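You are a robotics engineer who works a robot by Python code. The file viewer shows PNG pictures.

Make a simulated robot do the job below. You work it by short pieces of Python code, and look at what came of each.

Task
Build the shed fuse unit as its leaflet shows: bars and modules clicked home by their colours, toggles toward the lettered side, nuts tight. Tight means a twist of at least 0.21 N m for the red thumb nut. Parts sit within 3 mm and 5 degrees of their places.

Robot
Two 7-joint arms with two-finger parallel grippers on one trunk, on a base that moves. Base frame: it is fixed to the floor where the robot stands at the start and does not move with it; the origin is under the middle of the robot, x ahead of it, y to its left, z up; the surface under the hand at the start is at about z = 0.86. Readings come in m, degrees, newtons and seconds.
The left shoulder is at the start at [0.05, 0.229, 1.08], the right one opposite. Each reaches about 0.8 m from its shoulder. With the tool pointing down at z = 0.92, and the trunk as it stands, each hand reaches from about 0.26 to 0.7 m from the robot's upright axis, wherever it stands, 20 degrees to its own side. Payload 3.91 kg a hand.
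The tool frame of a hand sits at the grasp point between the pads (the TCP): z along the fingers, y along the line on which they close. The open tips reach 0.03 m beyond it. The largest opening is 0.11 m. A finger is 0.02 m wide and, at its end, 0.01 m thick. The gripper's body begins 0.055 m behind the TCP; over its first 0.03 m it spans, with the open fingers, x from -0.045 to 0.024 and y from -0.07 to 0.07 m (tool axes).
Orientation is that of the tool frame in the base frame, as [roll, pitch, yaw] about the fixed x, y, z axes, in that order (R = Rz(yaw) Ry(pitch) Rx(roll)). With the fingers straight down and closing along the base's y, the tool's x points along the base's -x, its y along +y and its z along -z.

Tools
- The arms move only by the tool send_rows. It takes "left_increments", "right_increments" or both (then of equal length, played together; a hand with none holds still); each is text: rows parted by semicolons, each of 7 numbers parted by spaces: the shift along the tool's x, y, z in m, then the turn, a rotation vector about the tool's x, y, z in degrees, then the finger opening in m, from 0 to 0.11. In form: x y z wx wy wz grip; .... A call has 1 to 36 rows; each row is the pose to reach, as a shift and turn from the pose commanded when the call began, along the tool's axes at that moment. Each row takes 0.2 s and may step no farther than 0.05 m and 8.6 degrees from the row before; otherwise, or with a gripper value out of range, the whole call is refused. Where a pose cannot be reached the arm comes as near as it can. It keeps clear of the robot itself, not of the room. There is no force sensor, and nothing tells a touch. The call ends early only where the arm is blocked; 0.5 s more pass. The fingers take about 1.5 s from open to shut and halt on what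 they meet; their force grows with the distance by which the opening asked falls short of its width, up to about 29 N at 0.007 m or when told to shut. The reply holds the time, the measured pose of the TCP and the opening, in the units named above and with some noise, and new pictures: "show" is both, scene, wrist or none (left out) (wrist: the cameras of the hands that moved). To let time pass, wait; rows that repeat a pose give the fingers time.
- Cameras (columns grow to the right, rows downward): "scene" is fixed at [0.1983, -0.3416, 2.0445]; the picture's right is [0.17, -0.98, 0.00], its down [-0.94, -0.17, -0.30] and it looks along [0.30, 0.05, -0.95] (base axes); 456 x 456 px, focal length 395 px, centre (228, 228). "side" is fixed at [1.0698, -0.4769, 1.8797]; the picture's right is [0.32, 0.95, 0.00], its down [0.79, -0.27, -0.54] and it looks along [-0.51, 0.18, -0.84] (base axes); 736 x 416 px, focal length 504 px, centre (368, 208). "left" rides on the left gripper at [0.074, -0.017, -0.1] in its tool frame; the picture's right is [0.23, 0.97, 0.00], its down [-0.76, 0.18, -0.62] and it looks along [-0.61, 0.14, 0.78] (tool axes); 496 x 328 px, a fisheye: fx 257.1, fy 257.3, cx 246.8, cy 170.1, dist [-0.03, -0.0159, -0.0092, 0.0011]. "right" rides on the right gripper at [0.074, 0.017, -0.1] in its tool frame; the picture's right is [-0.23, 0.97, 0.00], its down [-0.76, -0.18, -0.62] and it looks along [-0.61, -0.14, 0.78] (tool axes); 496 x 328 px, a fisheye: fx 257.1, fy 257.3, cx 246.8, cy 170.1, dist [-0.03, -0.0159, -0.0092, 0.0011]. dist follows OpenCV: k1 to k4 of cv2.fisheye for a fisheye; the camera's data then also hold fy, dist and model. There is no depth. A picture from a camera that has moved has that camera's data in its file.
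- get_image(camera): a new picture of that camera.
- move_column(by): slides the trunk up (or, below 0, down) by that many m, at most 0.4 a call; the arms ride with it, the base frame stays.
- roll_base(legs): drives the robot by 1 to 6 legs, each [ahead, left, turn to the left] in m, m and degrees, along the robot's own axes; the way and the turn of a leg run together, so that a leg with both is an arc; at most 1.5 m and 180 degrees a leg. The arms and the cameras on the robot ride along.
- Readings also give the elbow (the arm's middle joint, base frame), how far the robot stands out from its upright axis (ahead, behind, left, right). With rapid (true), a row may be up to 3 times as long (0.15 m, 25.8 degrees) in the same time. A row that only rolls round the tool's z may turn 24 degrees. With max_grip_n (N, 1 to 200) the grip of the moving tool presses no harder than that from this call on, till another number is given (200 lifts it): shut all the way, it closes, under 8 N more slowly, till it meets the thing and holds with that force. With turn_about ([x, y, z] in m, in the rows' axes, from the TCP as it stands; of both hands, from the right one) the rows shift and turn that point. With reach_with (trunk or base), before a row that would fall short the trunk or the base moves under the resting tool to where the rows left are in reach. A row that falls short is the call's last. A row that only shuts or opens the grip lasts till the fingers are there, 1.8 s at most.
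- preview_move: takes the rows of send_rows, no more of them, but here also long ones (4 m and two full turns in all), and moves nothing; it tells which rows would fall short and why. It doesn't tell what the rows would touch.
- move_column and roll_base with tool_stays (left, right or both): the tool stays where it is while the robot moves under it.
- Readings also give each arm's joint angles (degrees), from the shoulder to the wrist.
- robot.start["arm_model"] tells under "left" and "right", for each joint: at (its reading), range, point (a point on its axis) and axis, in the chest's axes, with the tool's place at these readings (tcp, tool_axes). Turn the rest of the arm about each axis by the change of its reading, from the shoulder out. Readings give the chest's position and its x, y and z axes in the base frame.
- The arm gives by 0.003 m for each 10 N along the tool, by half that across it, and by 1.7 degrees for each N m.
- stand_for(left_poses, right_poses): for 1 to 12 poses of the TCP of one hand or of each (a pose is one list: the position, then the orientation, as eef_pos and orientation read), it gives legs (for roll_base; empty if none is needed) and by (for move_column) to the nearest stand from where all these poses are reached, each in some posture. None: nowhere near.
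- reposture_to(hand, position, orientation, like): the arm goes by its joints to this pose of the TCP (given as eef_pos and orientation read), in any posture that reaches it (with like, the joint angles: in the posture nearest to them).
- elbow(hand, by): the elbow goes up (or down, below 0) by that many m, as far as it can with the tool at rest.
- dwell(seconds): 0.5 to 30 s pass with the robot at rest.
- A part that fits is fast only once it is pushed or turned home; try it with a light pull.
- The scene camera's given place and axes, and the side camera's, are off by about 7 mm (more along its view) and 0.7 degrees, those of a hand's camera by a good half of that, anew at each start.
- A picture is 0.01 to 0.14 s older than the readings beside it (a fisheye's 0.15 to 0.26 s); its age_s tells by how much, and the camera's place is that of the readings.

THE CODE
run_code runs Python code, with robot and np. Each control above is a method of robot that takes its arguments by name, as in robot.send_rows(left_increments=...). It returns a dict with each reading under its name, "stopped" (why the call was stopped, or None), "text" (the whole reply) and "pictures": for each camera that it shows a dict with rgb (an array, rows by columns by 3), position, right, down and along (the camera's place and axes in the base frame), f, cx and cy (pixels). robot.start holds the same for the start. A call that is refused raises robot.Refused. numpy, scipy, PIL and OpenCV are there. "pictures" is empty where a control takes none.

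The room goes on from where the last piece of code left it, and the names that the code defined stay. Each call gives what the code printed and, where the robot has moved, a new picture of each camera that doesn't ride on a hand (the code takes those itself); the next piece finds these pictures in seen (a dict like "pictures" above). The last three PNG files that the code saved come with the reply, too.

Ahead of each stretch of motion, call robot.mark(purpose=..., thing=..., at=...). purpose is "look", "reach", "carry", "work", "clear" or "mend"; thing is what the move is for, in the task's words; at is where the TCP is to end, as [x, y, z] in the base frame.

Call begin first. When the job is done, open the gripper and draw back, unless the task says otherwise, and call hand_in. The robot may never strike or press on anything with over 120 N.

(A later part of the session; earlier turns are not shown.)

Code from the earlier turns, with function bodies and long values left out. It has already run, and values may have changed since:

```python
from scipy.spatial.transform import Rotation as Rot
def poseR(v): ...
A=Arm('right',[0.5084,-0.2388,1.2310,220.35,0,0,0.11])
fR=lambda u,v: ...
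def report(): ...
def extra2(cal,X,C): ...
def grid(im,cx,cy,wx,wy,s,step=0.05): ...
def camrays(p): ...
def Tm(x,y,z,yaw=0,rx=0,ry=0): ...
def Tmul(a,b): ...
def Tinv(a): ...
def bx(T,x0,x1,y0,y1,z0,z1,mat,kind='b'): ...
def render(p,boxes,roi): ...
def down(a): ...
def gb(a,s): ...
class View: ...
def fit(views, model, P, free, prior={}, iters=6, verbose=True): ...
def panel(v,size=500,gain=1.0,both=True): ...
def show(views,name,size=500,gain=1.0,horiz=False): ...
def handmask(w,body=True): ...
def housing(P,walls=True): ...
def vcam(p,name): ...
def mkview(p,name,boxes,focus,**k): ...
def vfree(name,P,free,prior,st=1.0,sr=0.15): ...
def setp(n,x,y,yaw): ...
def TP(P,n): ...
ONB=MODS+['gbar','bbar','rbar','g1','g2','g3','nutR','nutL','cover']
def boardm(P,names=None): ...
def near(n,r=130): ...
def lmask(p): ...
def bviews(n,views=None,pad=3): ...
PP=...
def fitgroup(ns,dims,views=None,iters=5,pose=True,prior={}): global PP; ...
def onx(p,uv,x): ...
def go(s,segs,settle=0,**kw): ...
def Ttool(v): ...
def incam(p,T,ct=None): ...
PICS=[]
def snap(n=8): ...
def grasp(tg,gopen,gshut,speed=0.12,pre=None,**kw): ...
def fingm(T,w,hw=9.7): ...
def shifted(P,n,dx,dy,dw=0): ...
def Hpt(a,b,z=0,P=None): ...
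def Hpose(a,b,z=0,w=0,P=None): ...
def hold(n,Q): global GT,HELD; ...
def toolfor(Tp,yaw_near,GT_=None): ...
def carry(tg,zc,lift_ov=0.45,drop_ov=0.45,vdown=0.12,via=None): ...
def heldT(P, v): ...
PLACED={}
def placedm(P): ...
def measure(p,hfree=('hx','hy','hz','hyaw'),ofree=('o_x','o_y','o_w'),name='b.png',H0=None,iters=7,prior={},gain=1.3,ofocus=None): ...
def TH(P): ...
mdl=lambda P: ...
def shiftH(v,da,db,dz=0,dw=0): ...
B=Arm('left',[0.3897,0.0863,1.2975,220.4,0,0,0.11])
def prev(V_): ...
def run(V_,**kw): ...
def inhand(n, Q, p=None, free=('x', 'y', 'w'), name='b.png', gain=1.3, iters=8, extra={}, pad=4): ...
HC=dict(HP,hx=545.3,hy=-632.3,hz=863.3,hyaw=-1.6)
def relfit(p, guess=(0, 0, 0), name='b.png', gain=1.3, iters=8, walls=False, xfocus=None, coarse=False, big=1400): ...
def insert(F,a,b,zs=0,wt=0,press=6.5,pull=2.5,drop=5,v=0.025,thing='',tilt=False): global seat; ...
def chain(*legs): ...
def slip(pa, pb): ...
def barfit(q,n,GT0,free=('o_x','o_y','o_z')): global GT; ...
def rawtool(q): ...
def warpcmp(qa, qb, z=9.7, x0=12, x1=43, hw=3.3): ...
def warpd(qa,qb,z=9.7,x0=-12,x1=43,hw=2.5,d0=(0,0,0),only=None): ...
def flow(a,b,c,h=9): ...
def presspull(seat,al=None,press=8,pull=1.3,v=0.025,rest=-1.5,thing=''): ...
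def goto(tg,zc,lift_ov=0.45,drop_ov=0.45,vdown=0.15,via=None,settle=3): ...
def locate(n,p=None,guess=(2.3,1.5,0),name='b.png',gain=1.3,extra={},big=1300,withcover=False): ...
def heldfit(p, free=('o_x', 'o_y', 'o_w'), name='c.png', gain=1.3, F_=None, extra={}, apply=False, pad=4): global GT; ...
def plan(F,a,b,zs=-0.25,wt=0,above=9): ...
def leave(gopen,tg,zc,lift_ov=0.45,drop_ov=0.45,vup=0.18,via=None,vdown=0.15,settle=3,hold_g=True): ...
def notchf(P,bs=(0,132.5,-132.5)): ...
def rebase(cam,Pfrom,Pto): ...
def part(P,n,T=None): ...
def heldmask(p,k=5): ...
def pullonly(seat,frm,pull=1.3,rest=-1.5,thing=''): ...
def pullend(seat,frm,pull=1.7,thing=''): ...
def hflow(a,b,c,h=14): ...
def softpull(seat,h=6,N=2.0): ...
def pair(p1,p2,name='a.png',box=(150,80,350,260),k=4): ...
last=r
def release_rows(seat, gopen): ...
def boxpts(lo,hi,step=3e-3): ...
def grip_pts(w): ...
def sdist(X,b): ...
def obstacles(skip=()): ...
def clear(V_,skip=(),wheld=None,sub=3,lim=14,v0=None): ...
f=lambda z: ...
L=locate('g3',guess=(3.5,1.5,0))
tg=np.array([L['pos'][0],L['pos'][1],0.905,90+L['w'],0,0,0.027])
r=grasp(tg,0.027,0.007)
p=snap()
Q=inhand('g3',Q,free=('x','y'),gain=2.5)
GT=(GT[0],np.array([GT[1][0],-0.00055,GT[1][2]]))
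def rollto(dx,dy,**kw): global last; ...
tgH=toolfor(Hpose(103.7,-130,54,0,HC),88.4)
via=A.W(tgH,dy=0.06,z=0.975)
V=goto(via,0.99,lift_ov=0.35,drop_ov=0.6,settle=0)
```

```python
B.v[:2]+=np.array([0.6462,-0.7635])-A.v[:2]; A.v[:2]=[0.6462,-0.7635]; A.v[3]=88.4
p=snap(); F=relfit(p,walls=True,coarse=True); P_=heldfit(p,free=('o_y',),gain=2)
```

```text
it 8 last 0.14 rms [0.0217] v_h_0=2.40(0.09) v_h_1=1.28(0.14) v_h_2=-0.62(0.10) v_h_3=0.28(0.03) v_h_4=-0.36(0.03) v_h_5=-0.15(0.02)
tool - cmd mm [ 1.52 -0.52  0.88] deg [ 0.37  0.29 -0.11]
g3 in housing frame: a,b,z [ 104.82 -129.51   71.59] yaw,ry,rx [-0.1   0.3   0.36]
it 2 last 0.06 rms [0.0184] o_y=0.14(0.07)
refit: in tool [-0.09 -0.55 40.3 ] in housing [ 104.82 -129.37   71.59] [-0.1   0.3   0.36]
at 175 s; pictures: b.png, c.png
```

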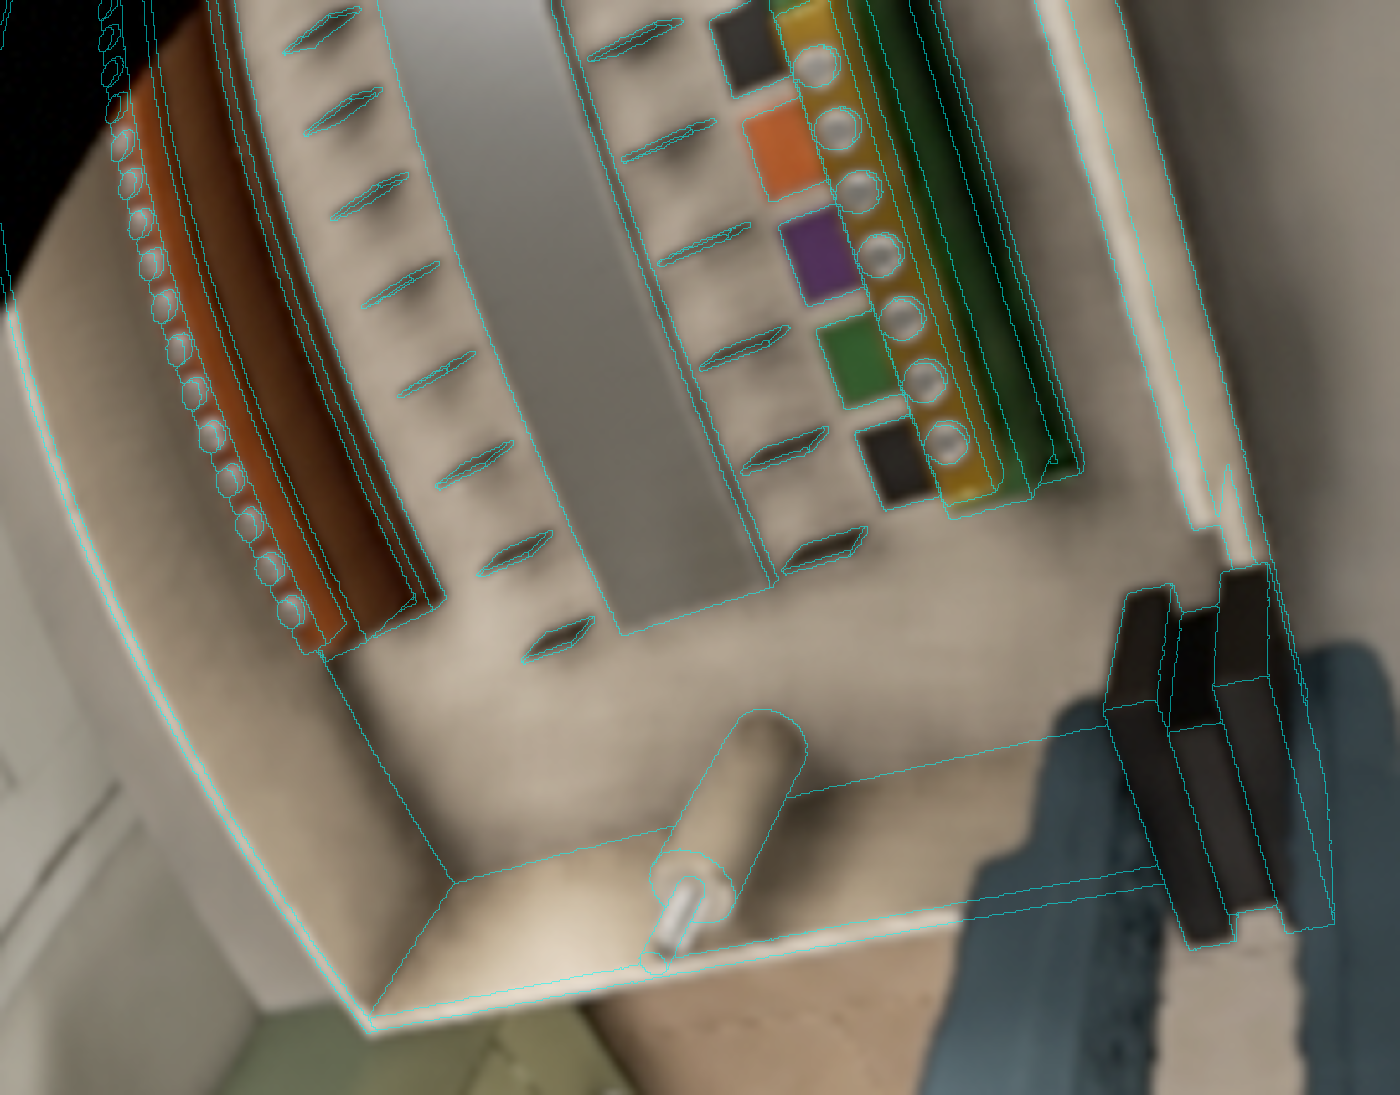

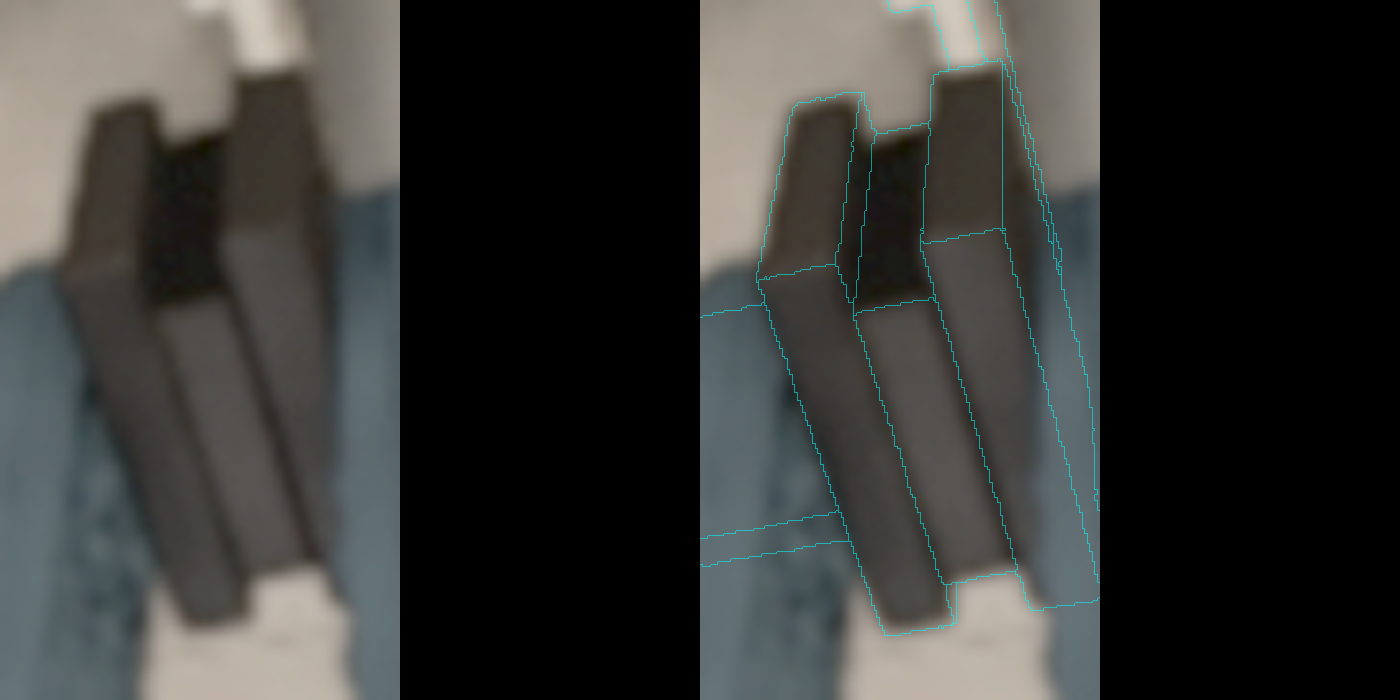

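```python
F['pos'][1]+=0.1
seat,al=plan(F,103.6,-130,zs=20.9,above=33); f=lambda z:shiftH(seat,0,0,z)
V=chain(([(al,0.06),(f(20),0.03,0.25)],2)); r=A.send(V); p=snap(); F=relfit(p,guess=(1,-0.5,0.8),walls=True,big=1000)
```

```text
t 177.2 cmd [ 0.645  -0.764   0.9443 88.5041  0.      0.      0.007 ] err mm [ 1.4 -0.3  0.7] deg [-0.09  0.3  -0.2 ] w 0.0167 
   q [37.7, 104.6, -81.9, 52.7, -51.8, 65.7, -107.5] elb [0.3891, -0.6559, 1.2465] chest z 1.1999
it 8 last 0.31 rms [0.0229] v_h_0=1.20(0.08) v_h_1=0.40(0.12) v_h_2=1.03(0.09) v_h_3=0.23(0.03) v_h_4=-0.45(0.03) v_h_5=-0.10(0.02)
tool - cmd mm [ 1.04 -1.07 -0.07] deg [ 0.33  0.34 -0.2 ]
g3 in housing frame: a,b,z [ 103.09 -130.68   39.95] yaw,ry,rx [-0.1   0.35  0.32]
at 177 s; pictures: scene, side, b.png
```

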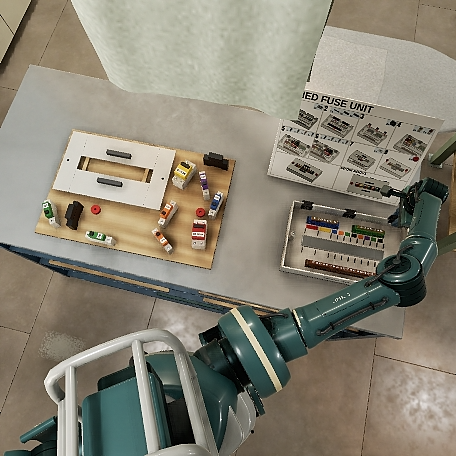

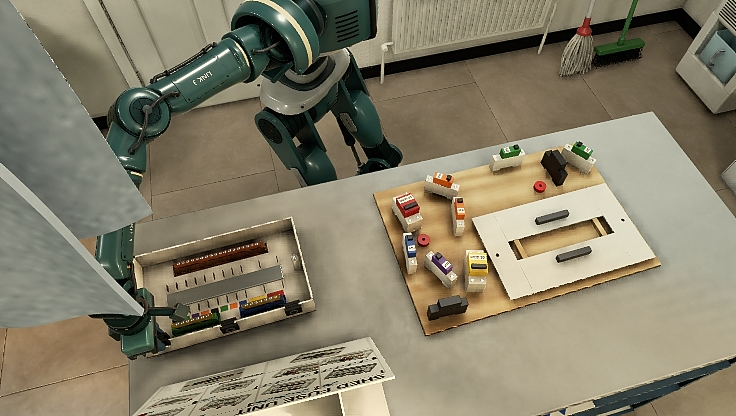

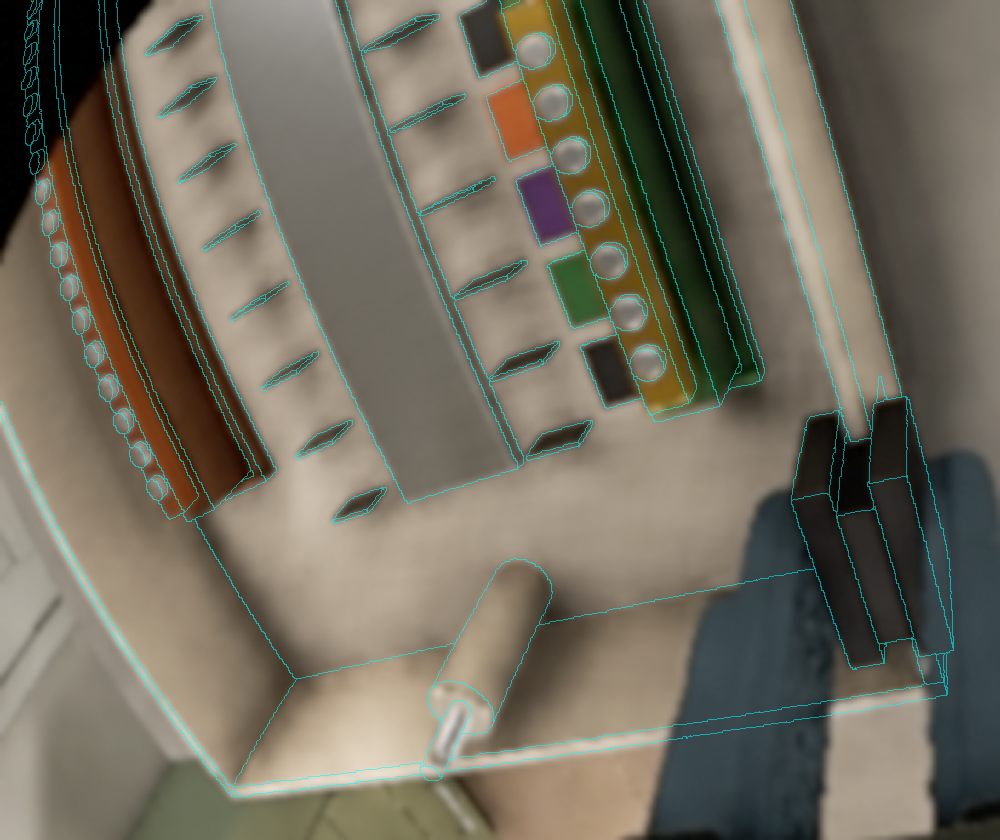

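```python
seat,al=plan(F,103.5,-130.2,zs=20.6,above=30); seat[3]=A.v[3]; f=lambda z:shiftH(seat,0,0,z)
robot.mark(purpose='work',thing='press the third grommet home, light pull',at=list(seat[:3]))
V=chain(([(f(3),0.05),(f(-6.5),0.025,0.3)],2)); r1=A.send(V); p=snap(); F1=relfit(p,guess=(1,-1,6.5),walls=True,big=900)
dz=np.clip(F1['pos'][2]-20.6,-0.6,0.6)
r2=A.send(np.vstack([f(dz-2.5),f(dz+1.2),f(dz+1.9),f(dz+1.9),f(dz+1.9),f(dz+1.9)])); q4=snap()
print(r1['right_eef_pos'],r2['right_eef_pos']); F2=relfit(q4,guess=(1,-1,-1),walls=True,big=900); pair(p,q4)
```

```text
t 178.9 cmd [ 0.6454 -0.7636  0.9185 88.5041  0.      0.      0.007 ] err mm [1.2 0.2 7.3] deg [-0.2  -0.09 -0.3 ] w 0.0167 
   q [37.7, 102.3, -84.9, 51.1, -49.5, 63.1, -108.6] elb [0.3962, -0.6571, 1.2387] chest z 1.1991
it 8 last 0.35 rms [0.0226] v_h_0=0.41(0.07) v_h_1=0.31(0.11) v_h_2=0.51(0.09) v_h_3=0.33(0.03) v_h_4=-0.13(0.03) v_h_5=0.26(0.02)
tool - cmd mm [ 1.11 -1.    5.82] deg [ 0.3  -0.14 -0.28]
g3 in housing frame: a,b,z [ 103.91 -130.15   19.98] yaw,ry,rx [-0.18 -0.13  0.3 ]
t 180.2 cmd [ 0.6454 -0.7636  0.9263 88.5041  0.      0.      0.007 ] err mm [0.8 0.5 2.1] deg [-0.09  0.2  -0.2 ] w 0.0167 
   q [37.5, 102.6, -84.1, 51.5, -50.1, 63.7, -108.3] elb [0.3925, -0.6553, 1.2381] chest z 1.1999
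[0.6466, -0.7634, 0.9258] [0.6462, -0.7631, 0.9284]
it 8 last 0.25 rms [0.0225] v_h_0=1.33(0.07) v_h_1=0.99(0.10) v_h_2=-0.35(0.08) v_h_3=0.33(0.03) v_h_4=-0.52(0.03) v_h_5=-0.15(0.02)
tool - cmd mm [ 1.17 -1.01 -0.55] deg [ 0.45  0.4  -0.21]
g3 in housing frame: a,b,z [ 103.59 -130.06   21.41] yaw,ry,rx [-0.1   0.41  0.44]
at 180 s; pictures: scene, side, b.png, a.png
```

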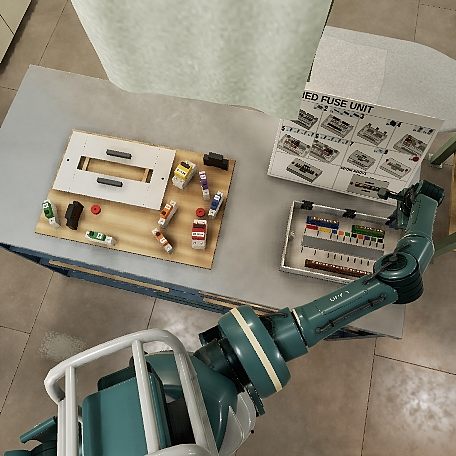

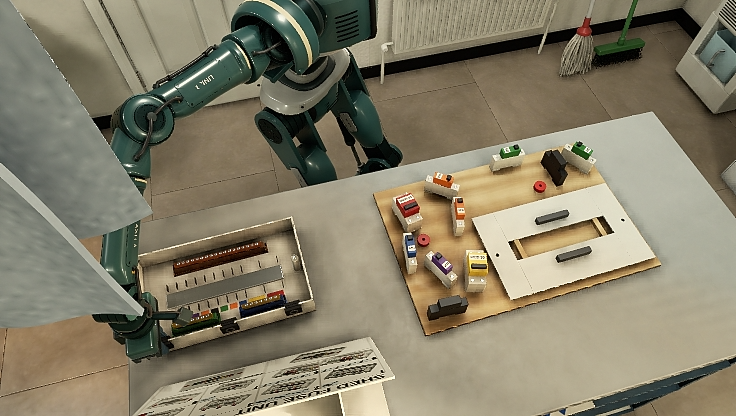

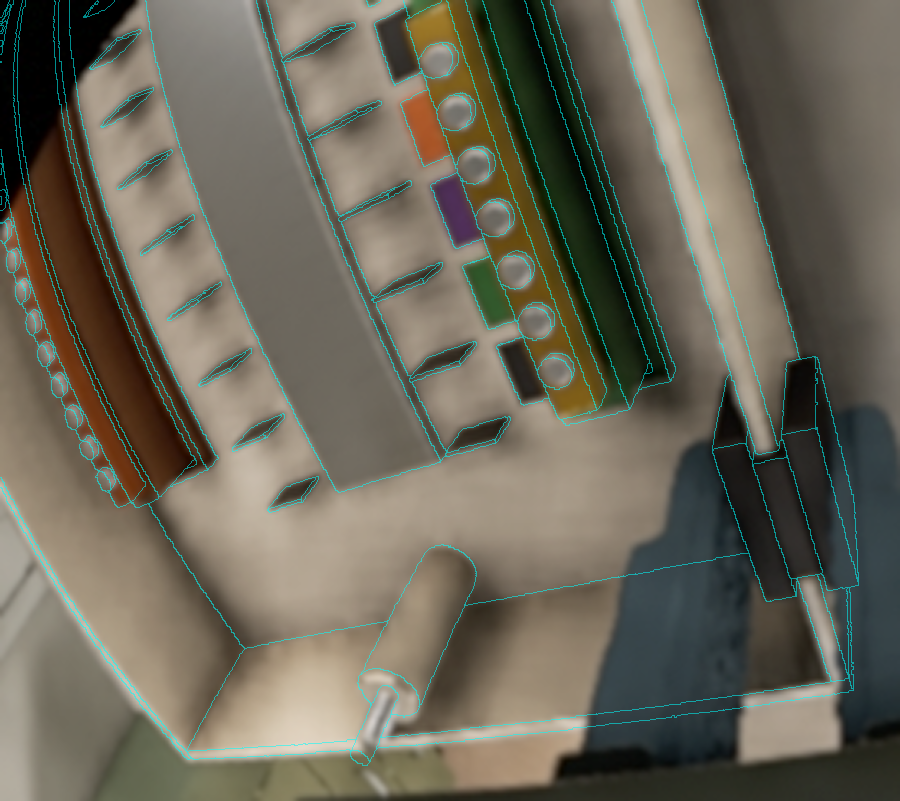

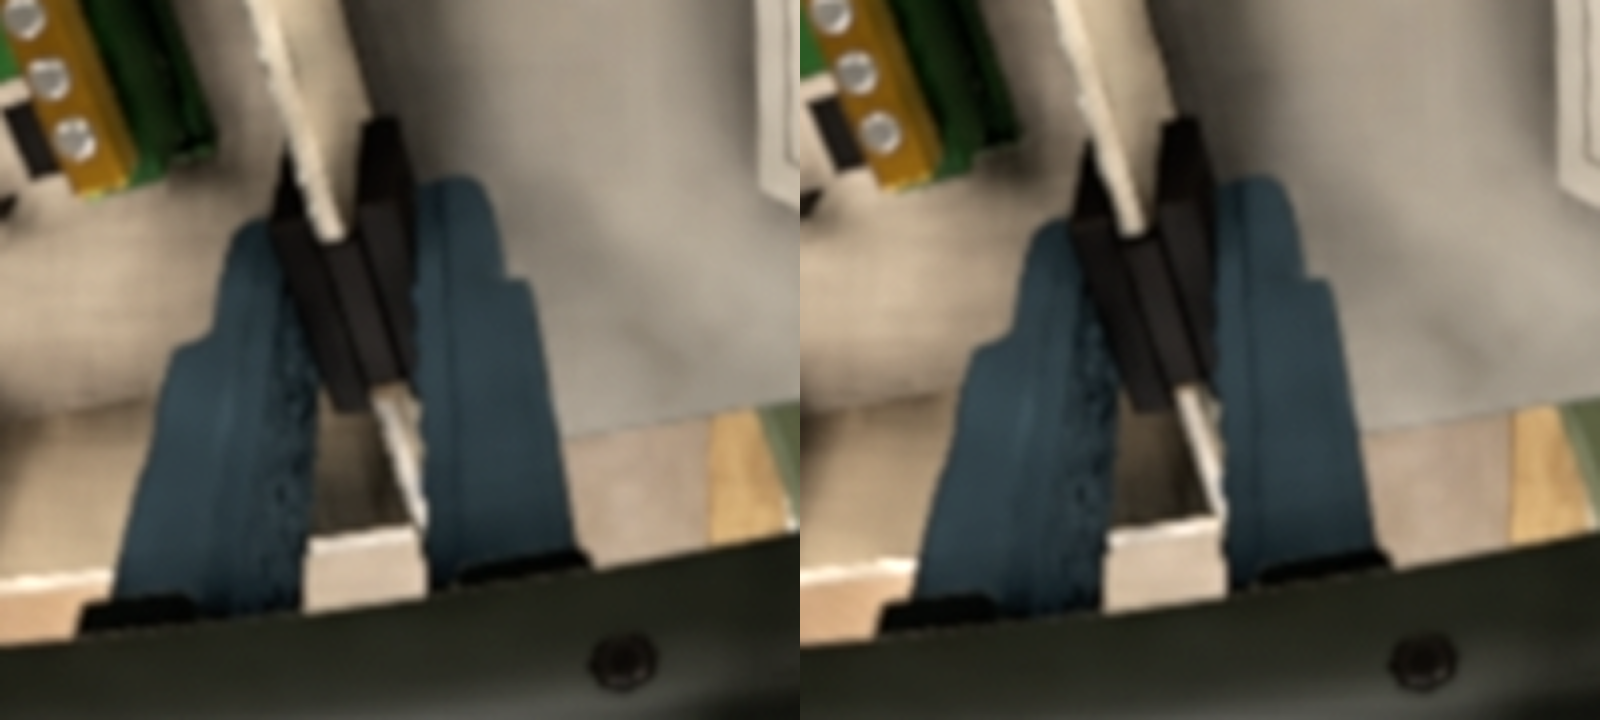

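```python
robot.mark(purpose='work',thing='seat the third grommet',at=list(seat[:3]))
A.send(np.vstack([f(-2),f(-4.5),f(-4.5),f(-1.5)]))
PLACED['g3']=(103.7,-130,20.6,0); HELD=None
def pickpose(n,side,z=0.975,g=0.064,near=60,off=(3.0,1.0)):
    yw=PP[n+'_w']+90*side; yw+=360*np.round((near-yw)/360)
    return np.array([(PP[n+'_x']-off[0])/1e3,(PP[n+'_y']-off[1])/1e3,z,yw,0,0,g])
tg=pickpose('red',-1); print(tg)
robot.mark(purpose='reach',thing='red module',at=[tg[0],tg[1],0.941])
V=leave(0.028,tg,0.985,lift_ov=0.3,drop_ov=0.5)
if prev(V):
    clear(V[1:],v0=V[0]); run(V); p=snap(); L=locate('red')
```

```text
t 181.2 cmd [ 0.6454 -0.7636  0.9235 88.5041  0.      0.      0.007 ] err mm [ 0.8 -0.7  1.8] deg [ 0.   0.  -0.2] w 0.0167 
   q [37.6, 102.6, -84.7, 51.5, -49.5, 63.2, -108.5] elb [0.3925, -0.6553, 1.2381] chest z 1.1998
[ 0.5058 -0.1975  0.975  95.819   0.      0.      0.064 ]
21 rows: every row is in reach
P:g3/finger 5.0@0.0; P:gbar/finger 8.9@0.0; H:wallF/finger 11.9@0.0
t 185.8 cmd [ 0.5058 -0.1975  0.975  95.819   0.      0.      0.064 ] err mm [1.8 0.1 1.8] deg [-0.12  0.19 -0.32] w 0.0639 
   q [53.2, 55.7, -51.6, 115.9, -105.1, 104.4, -3.7] elb [0.4974, -0.4882, 1.0949] chest z 1.2001
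it 3 last 0.06 rms [0.0352] v_h_0=0.83(0.12) v_h_1=0.18(0.10) v_h_2=0.21(0.09) v_h_3=-0.12(0.03) v_h_4=-0.32(0.03) v_h_5=0.35(0.02)
tool - cmd mm [2.33 1.04 0.12] deg [-0.11  0.05 -0.47]
it 5 last 0.06 rms [0.0408] red_x=509.09(0.05) red_y=-196.52(0.06) red_w=-174.15(0.15)
red moved from the first estimate [np.float64(0.27), np.float64(-0.05), np.float64(0.03)] cmd frame [ 506.86 -197.33  863.88] -173.68
at 186 s; pictures: scene, side, b.png
```

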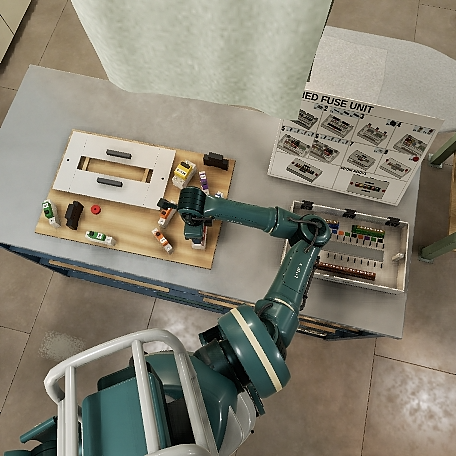

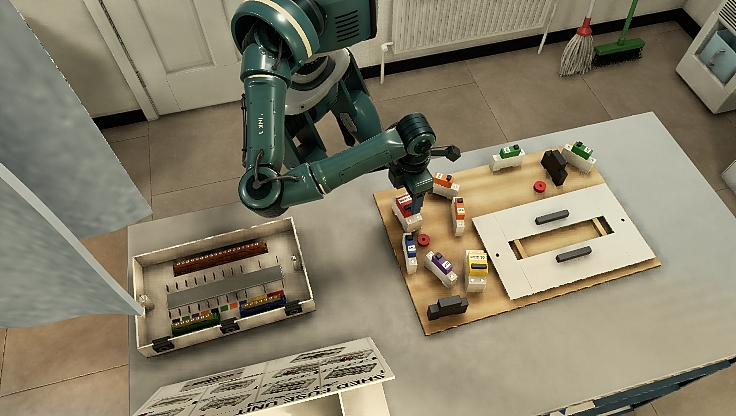

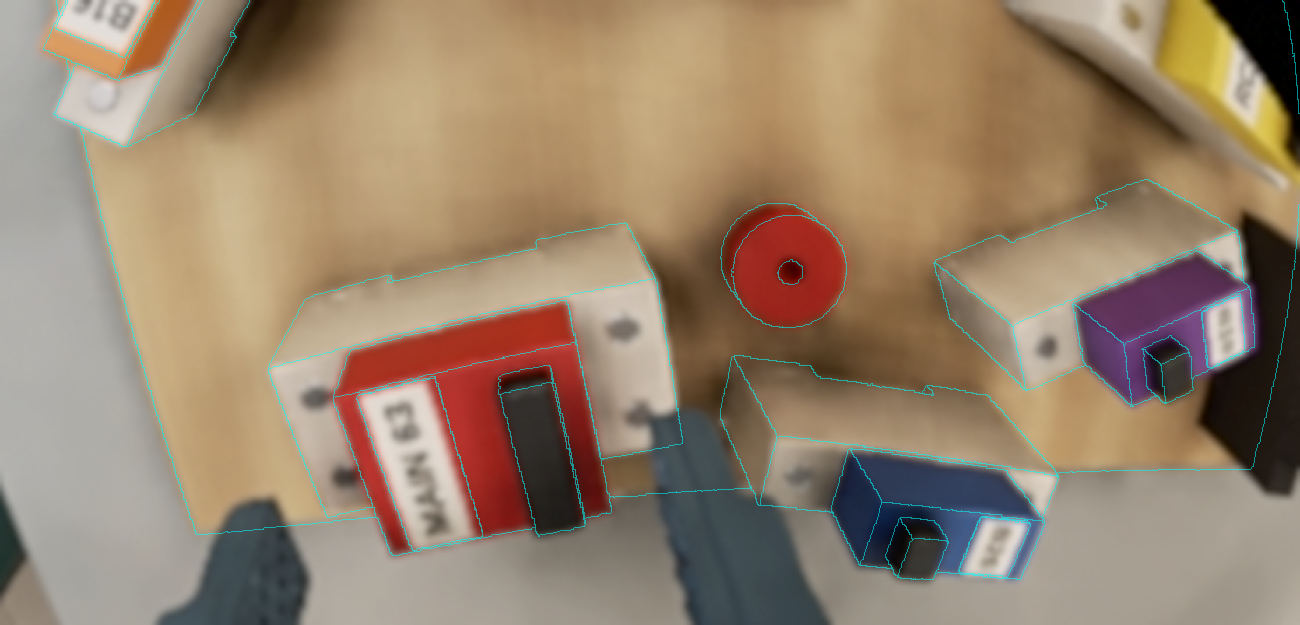

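```python
def gripmod(n,L,offx=0.0,hz=76.5):
    yw=L['w']+90; yw+=180*np.round((A.v[3]-yw)/180)
    tg=np.array([L['pos'][0],L['pos'][1],np.clip(L['pos'][2],0.8635,0.8655)+hz/1e3,yw,0,0,0.060])
    tg[:2]+=(poseR(tg)@np.array([offx,0.55,0])*1e-3)[:2]
    clear([tg],v0=A.W(tg,z=A.v[2]))
    r=grasp(tg,0.060,0.032,speed=0.09); p=snap()
    Q=dict(PP); Q.update({n+'_x':L['pos'][0]*1e3,n+'_y':L['pos'][1]*1e3,n+'_w':L['w'],n+'_z':L['pos'][2]*1e3-PP['bz']})
    return Q
Q=gripmod('red',L)
Q=inhand('red',Q,free=('x','y','z','w'),gain=1.2); hold('red',Q)
```

```text
red/finger 2.7@1.0
t 187.8 cmd [ 0.5074 -0.1973  0.9404 96.3235  0.      0.      0.032 ] err mm [1.1 1.3 1.2] deg [-0.1  -0.01 -0.22] w 0.0443 
   q [49.6, 55.7, -53.6, 114.6, -109.1, 99.9, -5.7] elb [0.4926, -0.4932, 1.0885] chest z 1.2001
it 4 last 0.03 rms [0.0336] red_x=506.66(0.05) red_y=-197.69(0.08) red_z=-0.56(0.11) red_w=-173.92(0.10)
in hand: origin [-0.34 -0.79 76.95] 
 [[ 0.0042 -1.      0.    ]
 [-1.     -0.0042  0.    ]
 [ 0.      0.     -1.    ]]
at 188 s; pictures: scene, side, b.png
```

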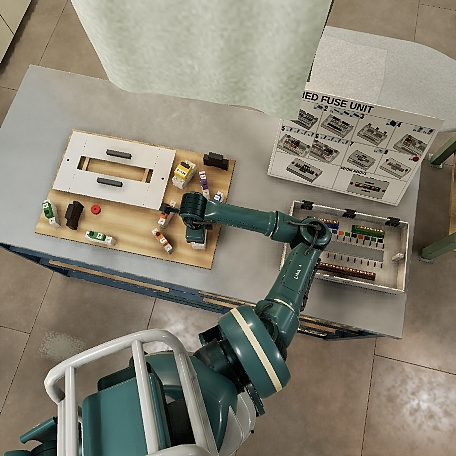

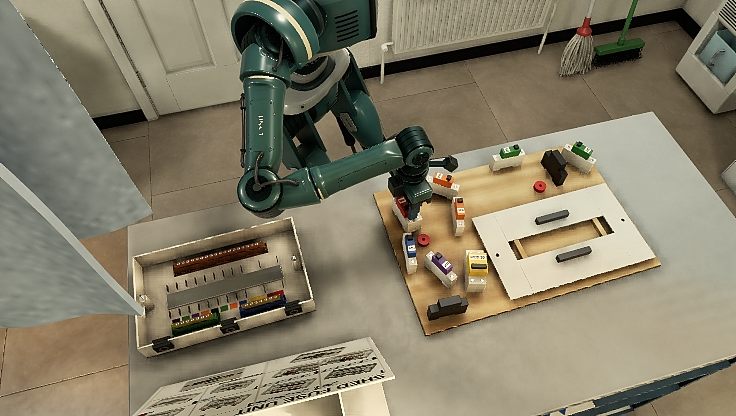

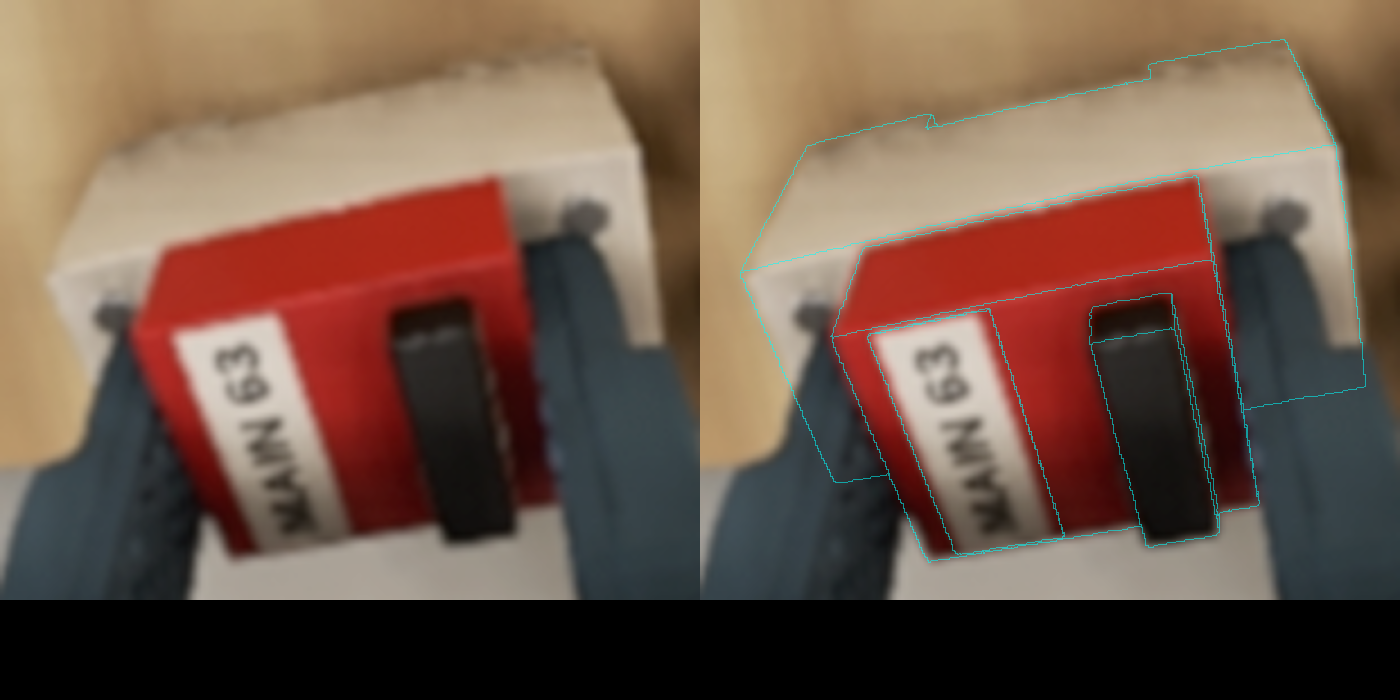

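```python
tg=toolfor(Hpose(0,100,17,0,HC),-90); tg[6]=0.032; print(tg)
robot.mark(purpose='carry',thing='red module, to its slot',at=[tg[0],tg[1],tg[2]-0.017])
def carrymod(tg,zc=1.026,settle=3,up=0.16,lift_ov=0.35,drop_ov=0.45,via=None):
    return goto(tg,zc,lift_ov=lift_ov,drop_ov=drop_ov,vdown=0.13,settle=settle,via=via)
V=carrymod(tg,drop_ov=0.7); ONB.remove('red')
print(np.round(V[:,:4],3))
if prev(V): clear(V,wheld=0.0443)
```

```text
[  0.5478  -0.532    0.9579 -91.3574  -0.       0.       0.032 ]
[[  0.507  -0.197   0.949  96.323]
 [  0.507  -0.197   0.975  96.323]
 [  0.507  -0.198   1.008  96.095]
 [  0.508  -0.204   1.024  92.745]
 [  0.51   -0.216   1.026  85.593]
 [  0.511  -0.231   1.026  77.497]
 [  0.513  -0.245   1.026  69.4  ]
 [  0.515  -0.26    1.026  61.304]
 [  0.517  -0.274   1.026  53.208]
 [  0.518  -0.289   1.026  45.111]
 [  0.52   -0.303   1.026  37.015]
 [  0.522  -0.317   1.026  28.918]
 [  0.524  -0.332   1.026  20.822]
 [  0.525  -0.346   1.026  12.726]
 [  0.527  -0.361   1.026   4.629]
 [  0.529  -0.375   1.026  -3.467]
 [  0.531  -0.39    1.026 -11.564]
 [  0.532  -0.404   1.026 -19.66 ]
 [  0.534  -0.419   1.026 -27.756]
 [  0.536  -0.433   1.026 -35.853]
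 [  0.538  -0.447   1.026 -43.949]
 [  0.539  -0.462   1.026 -52.046]
 [  0.541  -0.476   1.026 -60.142]
 [  0.543  -0.491   1.026 -68.238]
 [  0.545  -0.505   1.023 -76.335]
 [  0.546  -0.52    1.008 -84.382]
 [  0.547  -0.529   0.983 -89.851]
 [  0.548  -0.532   0.964 -91.357]
 [  0.548  -0.532   0.958 -91.357]
 [  0.548  -0.532   0.958 -91.357]
 [  0.548  -0.532   0.958 -91.357]
 [  0.548  -0.532   0.958 -91.357]]
32 rows: every row is in reach
board/held -0.6@0.0; H:rib/held 6.4@29.0; H:rail/held 13.2@29.0
at 188 s; pictures: scene, side
```

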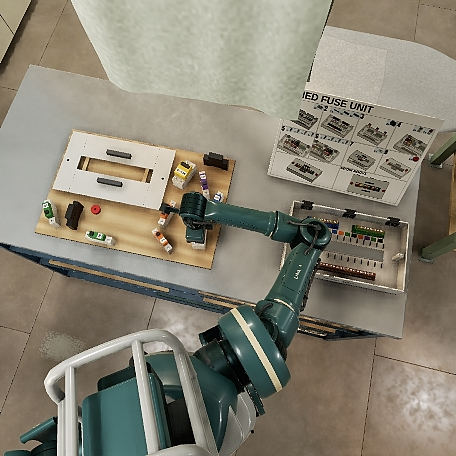

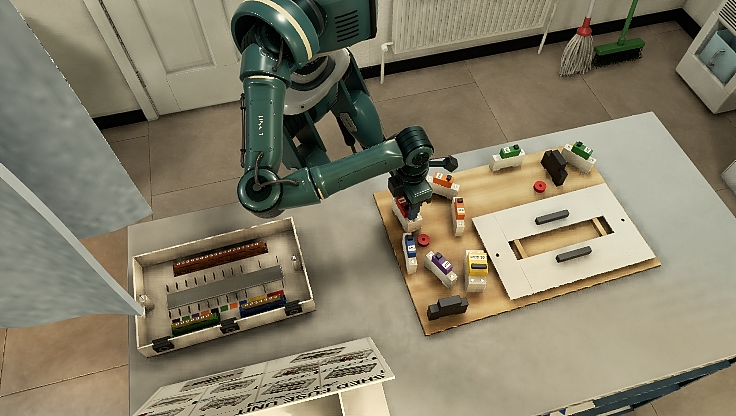

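```python
run(V); p=snap(); F=relfit(p,walls=True,coarse=True); P_=heldfit(p,free=('o_x','o_y','o_w','o_z'),gain=1.2)
```

```text
t 194.3 cmd [  0.5478  -0.532    0.9579 -91.3574   0.       0.       0.032 ] err mm [1.7 1.  0.8] deg [-0.09  0.3   0.16] w 0.0443 
   q [53.7, 117.6, -78.2, 115.3, -83.5, 64.7, 129.4] elb [0.3282, -0.6837, 1.2779] chest z 1.1976
it 7 last 0.07 rms [0.0217] v_h_0=-1.36(0.08) v_h_1=-2.13(0.09) v_h_2=-2.91(0.04) v_h_3=0.22(0.03) v_h_4=0.41(0.02) v_h_5=0.05(0.02)
tool - cmd mm [-0.57 -3.85  0.61] deg [-0.13  0.39  0.21]
red in housing frame: a,b,z [-0.99 95.96 17.61] yaw,ry,rx [ 0.21  0.39 -0.14]
it 8 last 0.03 rms [0.0312] o_x=0.30(0.05) o_y=0.38(0.06) o_w=0.19(0.10) o_z=-0.44(0.10)
refit: in tool [-0.72 -1.09 77.38] in housing [-0.7  96.34 17.17] [ 0.41  0.39 -0.14]
at 194 s; pictures: scene, side, b.png, c.png
```

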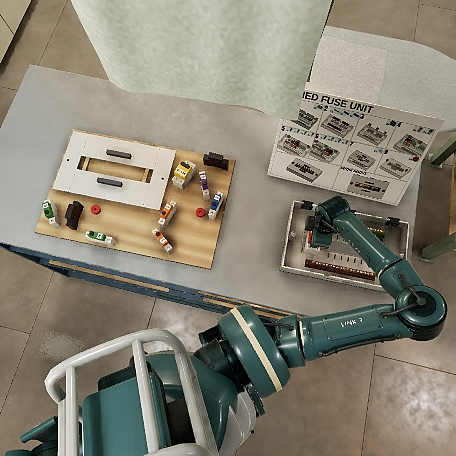

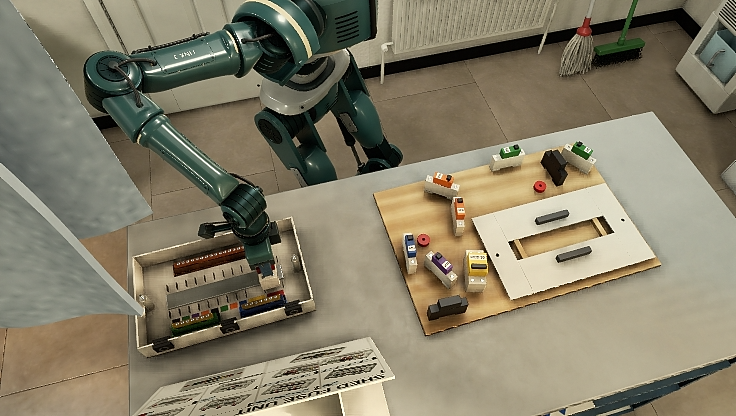

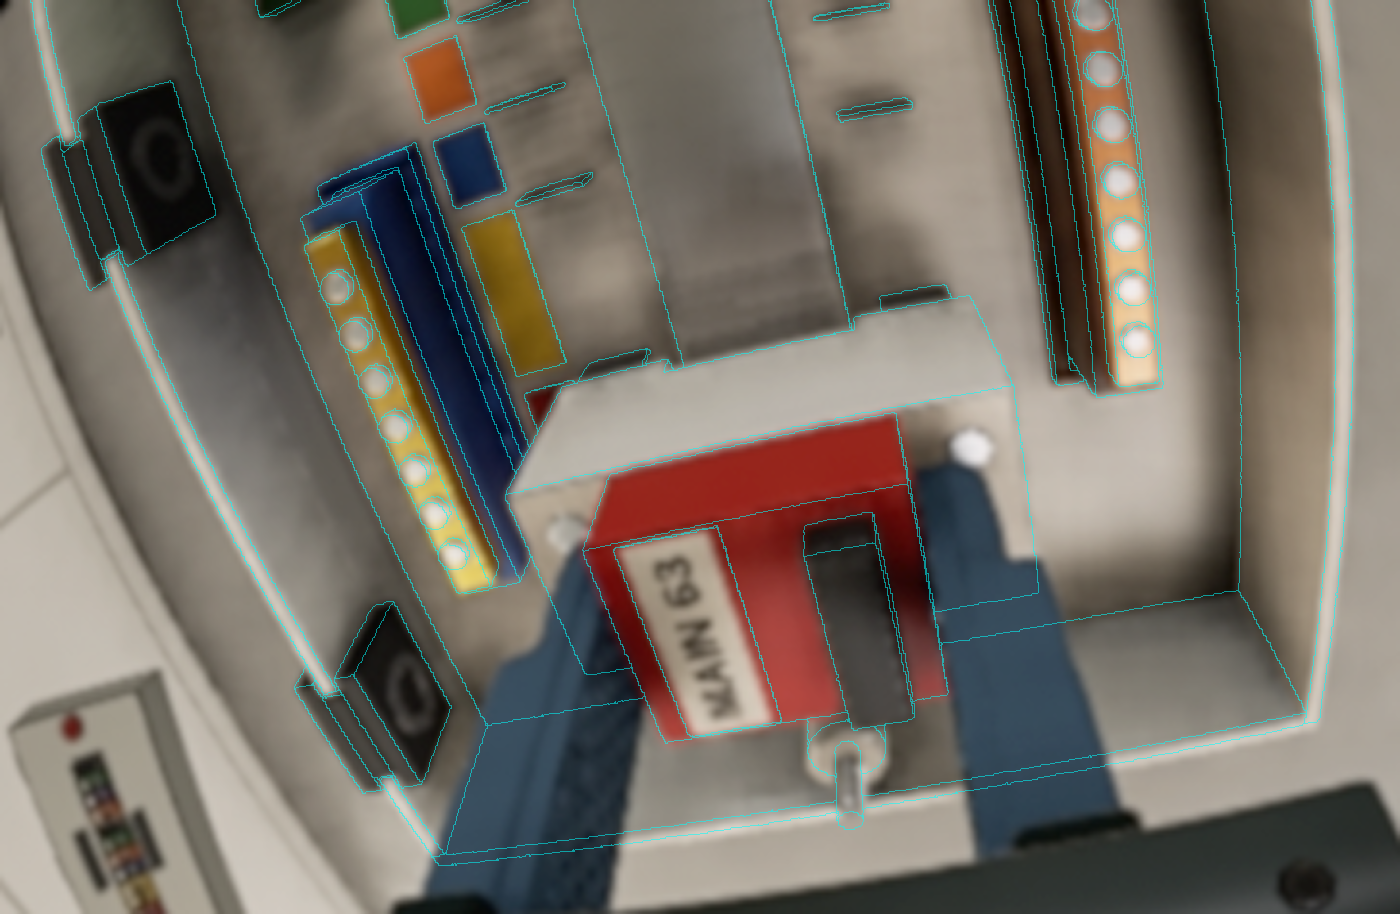

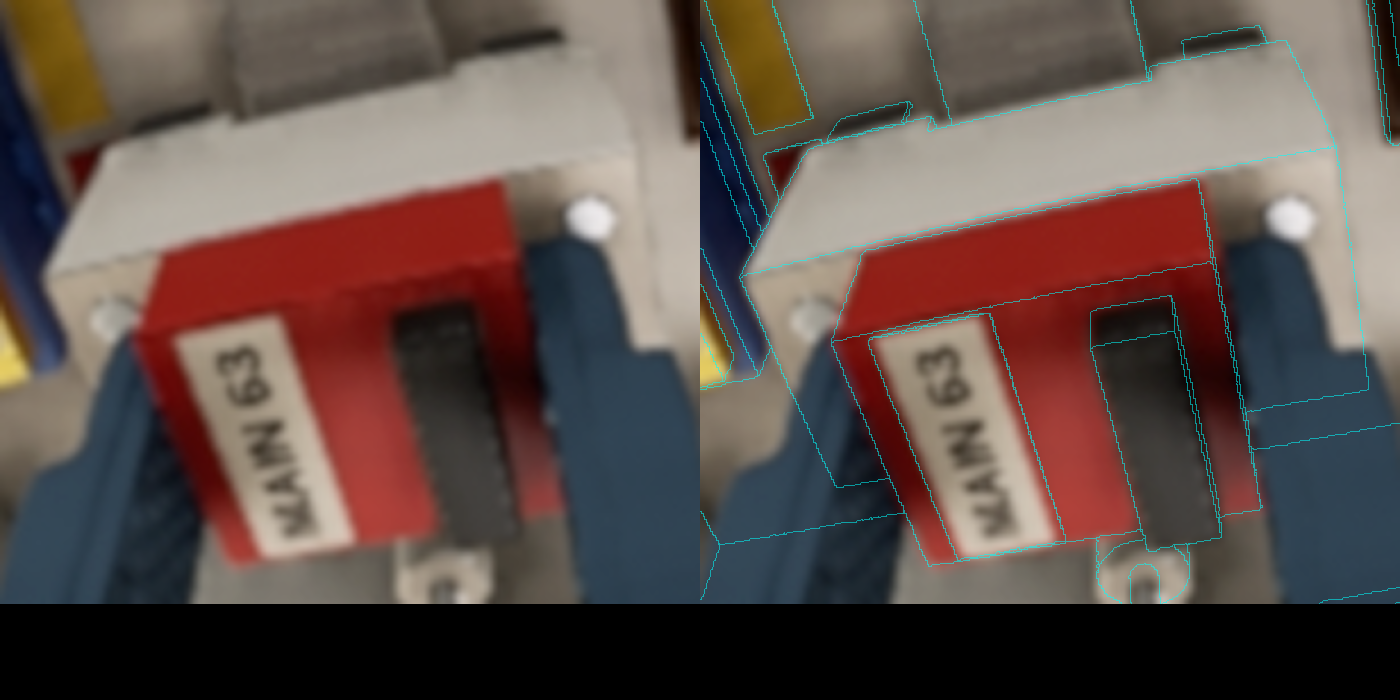

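```python
GT=Tmul(GT,Tm(0.15e-3,0.2e-3,-0.2e-3,0.1))
def updF(F):
    Tb=Tmul(F['Th'],GT); F['pos']=Tb[1]*1e3; F['eul']=Rot.from_matrix(Tb[0]).as_euler('ZYX',degrees=True); print('held at',np.round(F['pos'],2),np.round(F['eul'],2))
updF(F)
seat,al=plan(F,0,100,zs=0,above=14); f=lambda z:shiftH(seat,0,0,z)
V=chain(([(al,0.03),(f(7.5),0.02,0.0)],2)); print(np.round((V[:,:3]-seat[:3])*1e3,1)); r=A.send(V); p=snap(); F=relfit(p,guess=(-0.6,-3.8,0.6),walls=True,big=1100)
```

```text
held at [-0.84 96.16 17.41] [ 0.31  0.39 -0.14]
[[-0.7 -2.9 16.6]
 [-0.2 -0.8 14.7]
 [ 0.   0.  14. ]
 [ 0.   0.  13.1]
 [ 0.   0.  10.7]
 [ 0.   0.   8.3]
 [ 0.   0.   7.5]
 [ 0.   0.   7.5]
 [ 0.   0.   7.5]]
t 196.2 cmd [  0.5488  -0.5281   0.948  -91.6699   0.       0.       0.032 ] err mm [0.9 0.1 0.5] deg [-0.09  0.3   0.17] w 0.0443 
   q [53.1, 116.4, -79.0, 115.0, -84.4, 63.4, 130.7] elb [0.33, -0.6838, 1.2735] chest z 1.1976
it 8 last 0.2 rms [0.0222] v_h_0=0.12(0.06) v_h_1=0.74(0.08) v_h_2=-0.66(0.04) v_h_3=0.32(0.03) v_h_4=0.23(0.02) v_h_5=0.03(0.02)
tool - cmd mm [-1.31 -4.01  1.1 ] deg [-0.26  0.27  0.11]
red in housing frame: a,b,z [-0.54 99.63  7.99] yaw,ry,rx [-0.1   0.27 -0.27]
at 196 s; pictures: scene, side, b.png
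```

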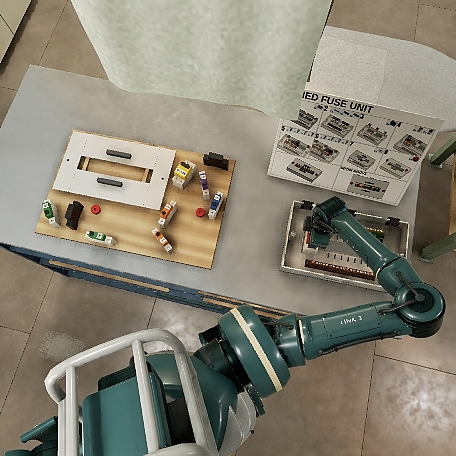

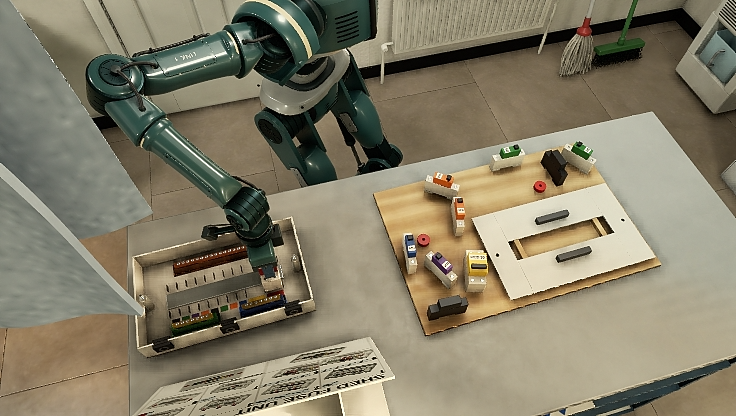

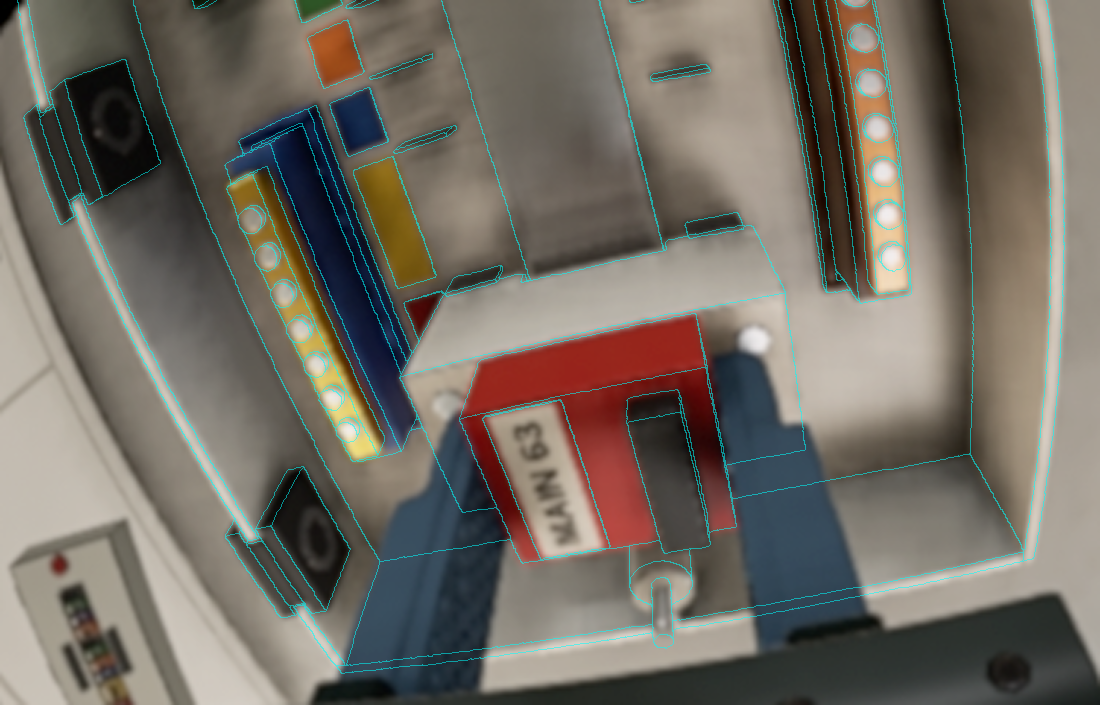

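```python
def presshome(F,a,b,name,press=8,over=1.2,guess=None,big=1100):
    global seat,f,r1,pP,F1
    a_=a+(a-F['pos'][0])*(over-1); seat,al=plan(F,a_,b,zs=0,above=30); seat[3]=A.v[3]; al[3]=A.v[3]; f=lambda z:shiftH(seat,0,0,z)
    robot.mark(purpose='work',thing='press the %s home'%name,at=list(seat[:3]))
    e=(F['Tt'][1]-A.v[:3])*1e3
    V=chain(([(shiftH(al,0,0,-1),0.02),(f(-press),0.022,0.2)],2)); r1=A.send(V); pP=snap()
    F1=relfit(pP,guess=e+np.array([0,0,press]),walls=True,big=big); return F1
F1=presshome(F,0,100,'red module')
```

```text
t 197.9 cmd [  0.5494  -0.5278   0.9321 -91.6699   0.       0.       0.032 ] err mm [ 0.5  0.6 10. ] deg [ 0.01  0.2  -0.13] w 0.0443 
   q [52.5, 115.6, -79.9, 114.5, -85.1, 61.9, 131.0] elb [0.3338, -0.6816, 1.2737] chest z 1.1991
it 8 last 0.03 rms [0.0221] v_h_0=0.25(0.07) v_h_1=0.44(0.08) v_h_2=-0.88(0.04) v_h_3=0.08(0.03) v_h_4=0.06(0.02) v_h_5=-0.01(0.02)
tool - cmd mm [-1.78 -4.24  9.94] deg [-0.07  0.07  0.04]
red in housing frame: a,b,z [ -0.08 100.02   0.84] yaw,ry,rx [-0.17  0.06 -0.07]
at 198 s; pictures: scene, side, b.png
```

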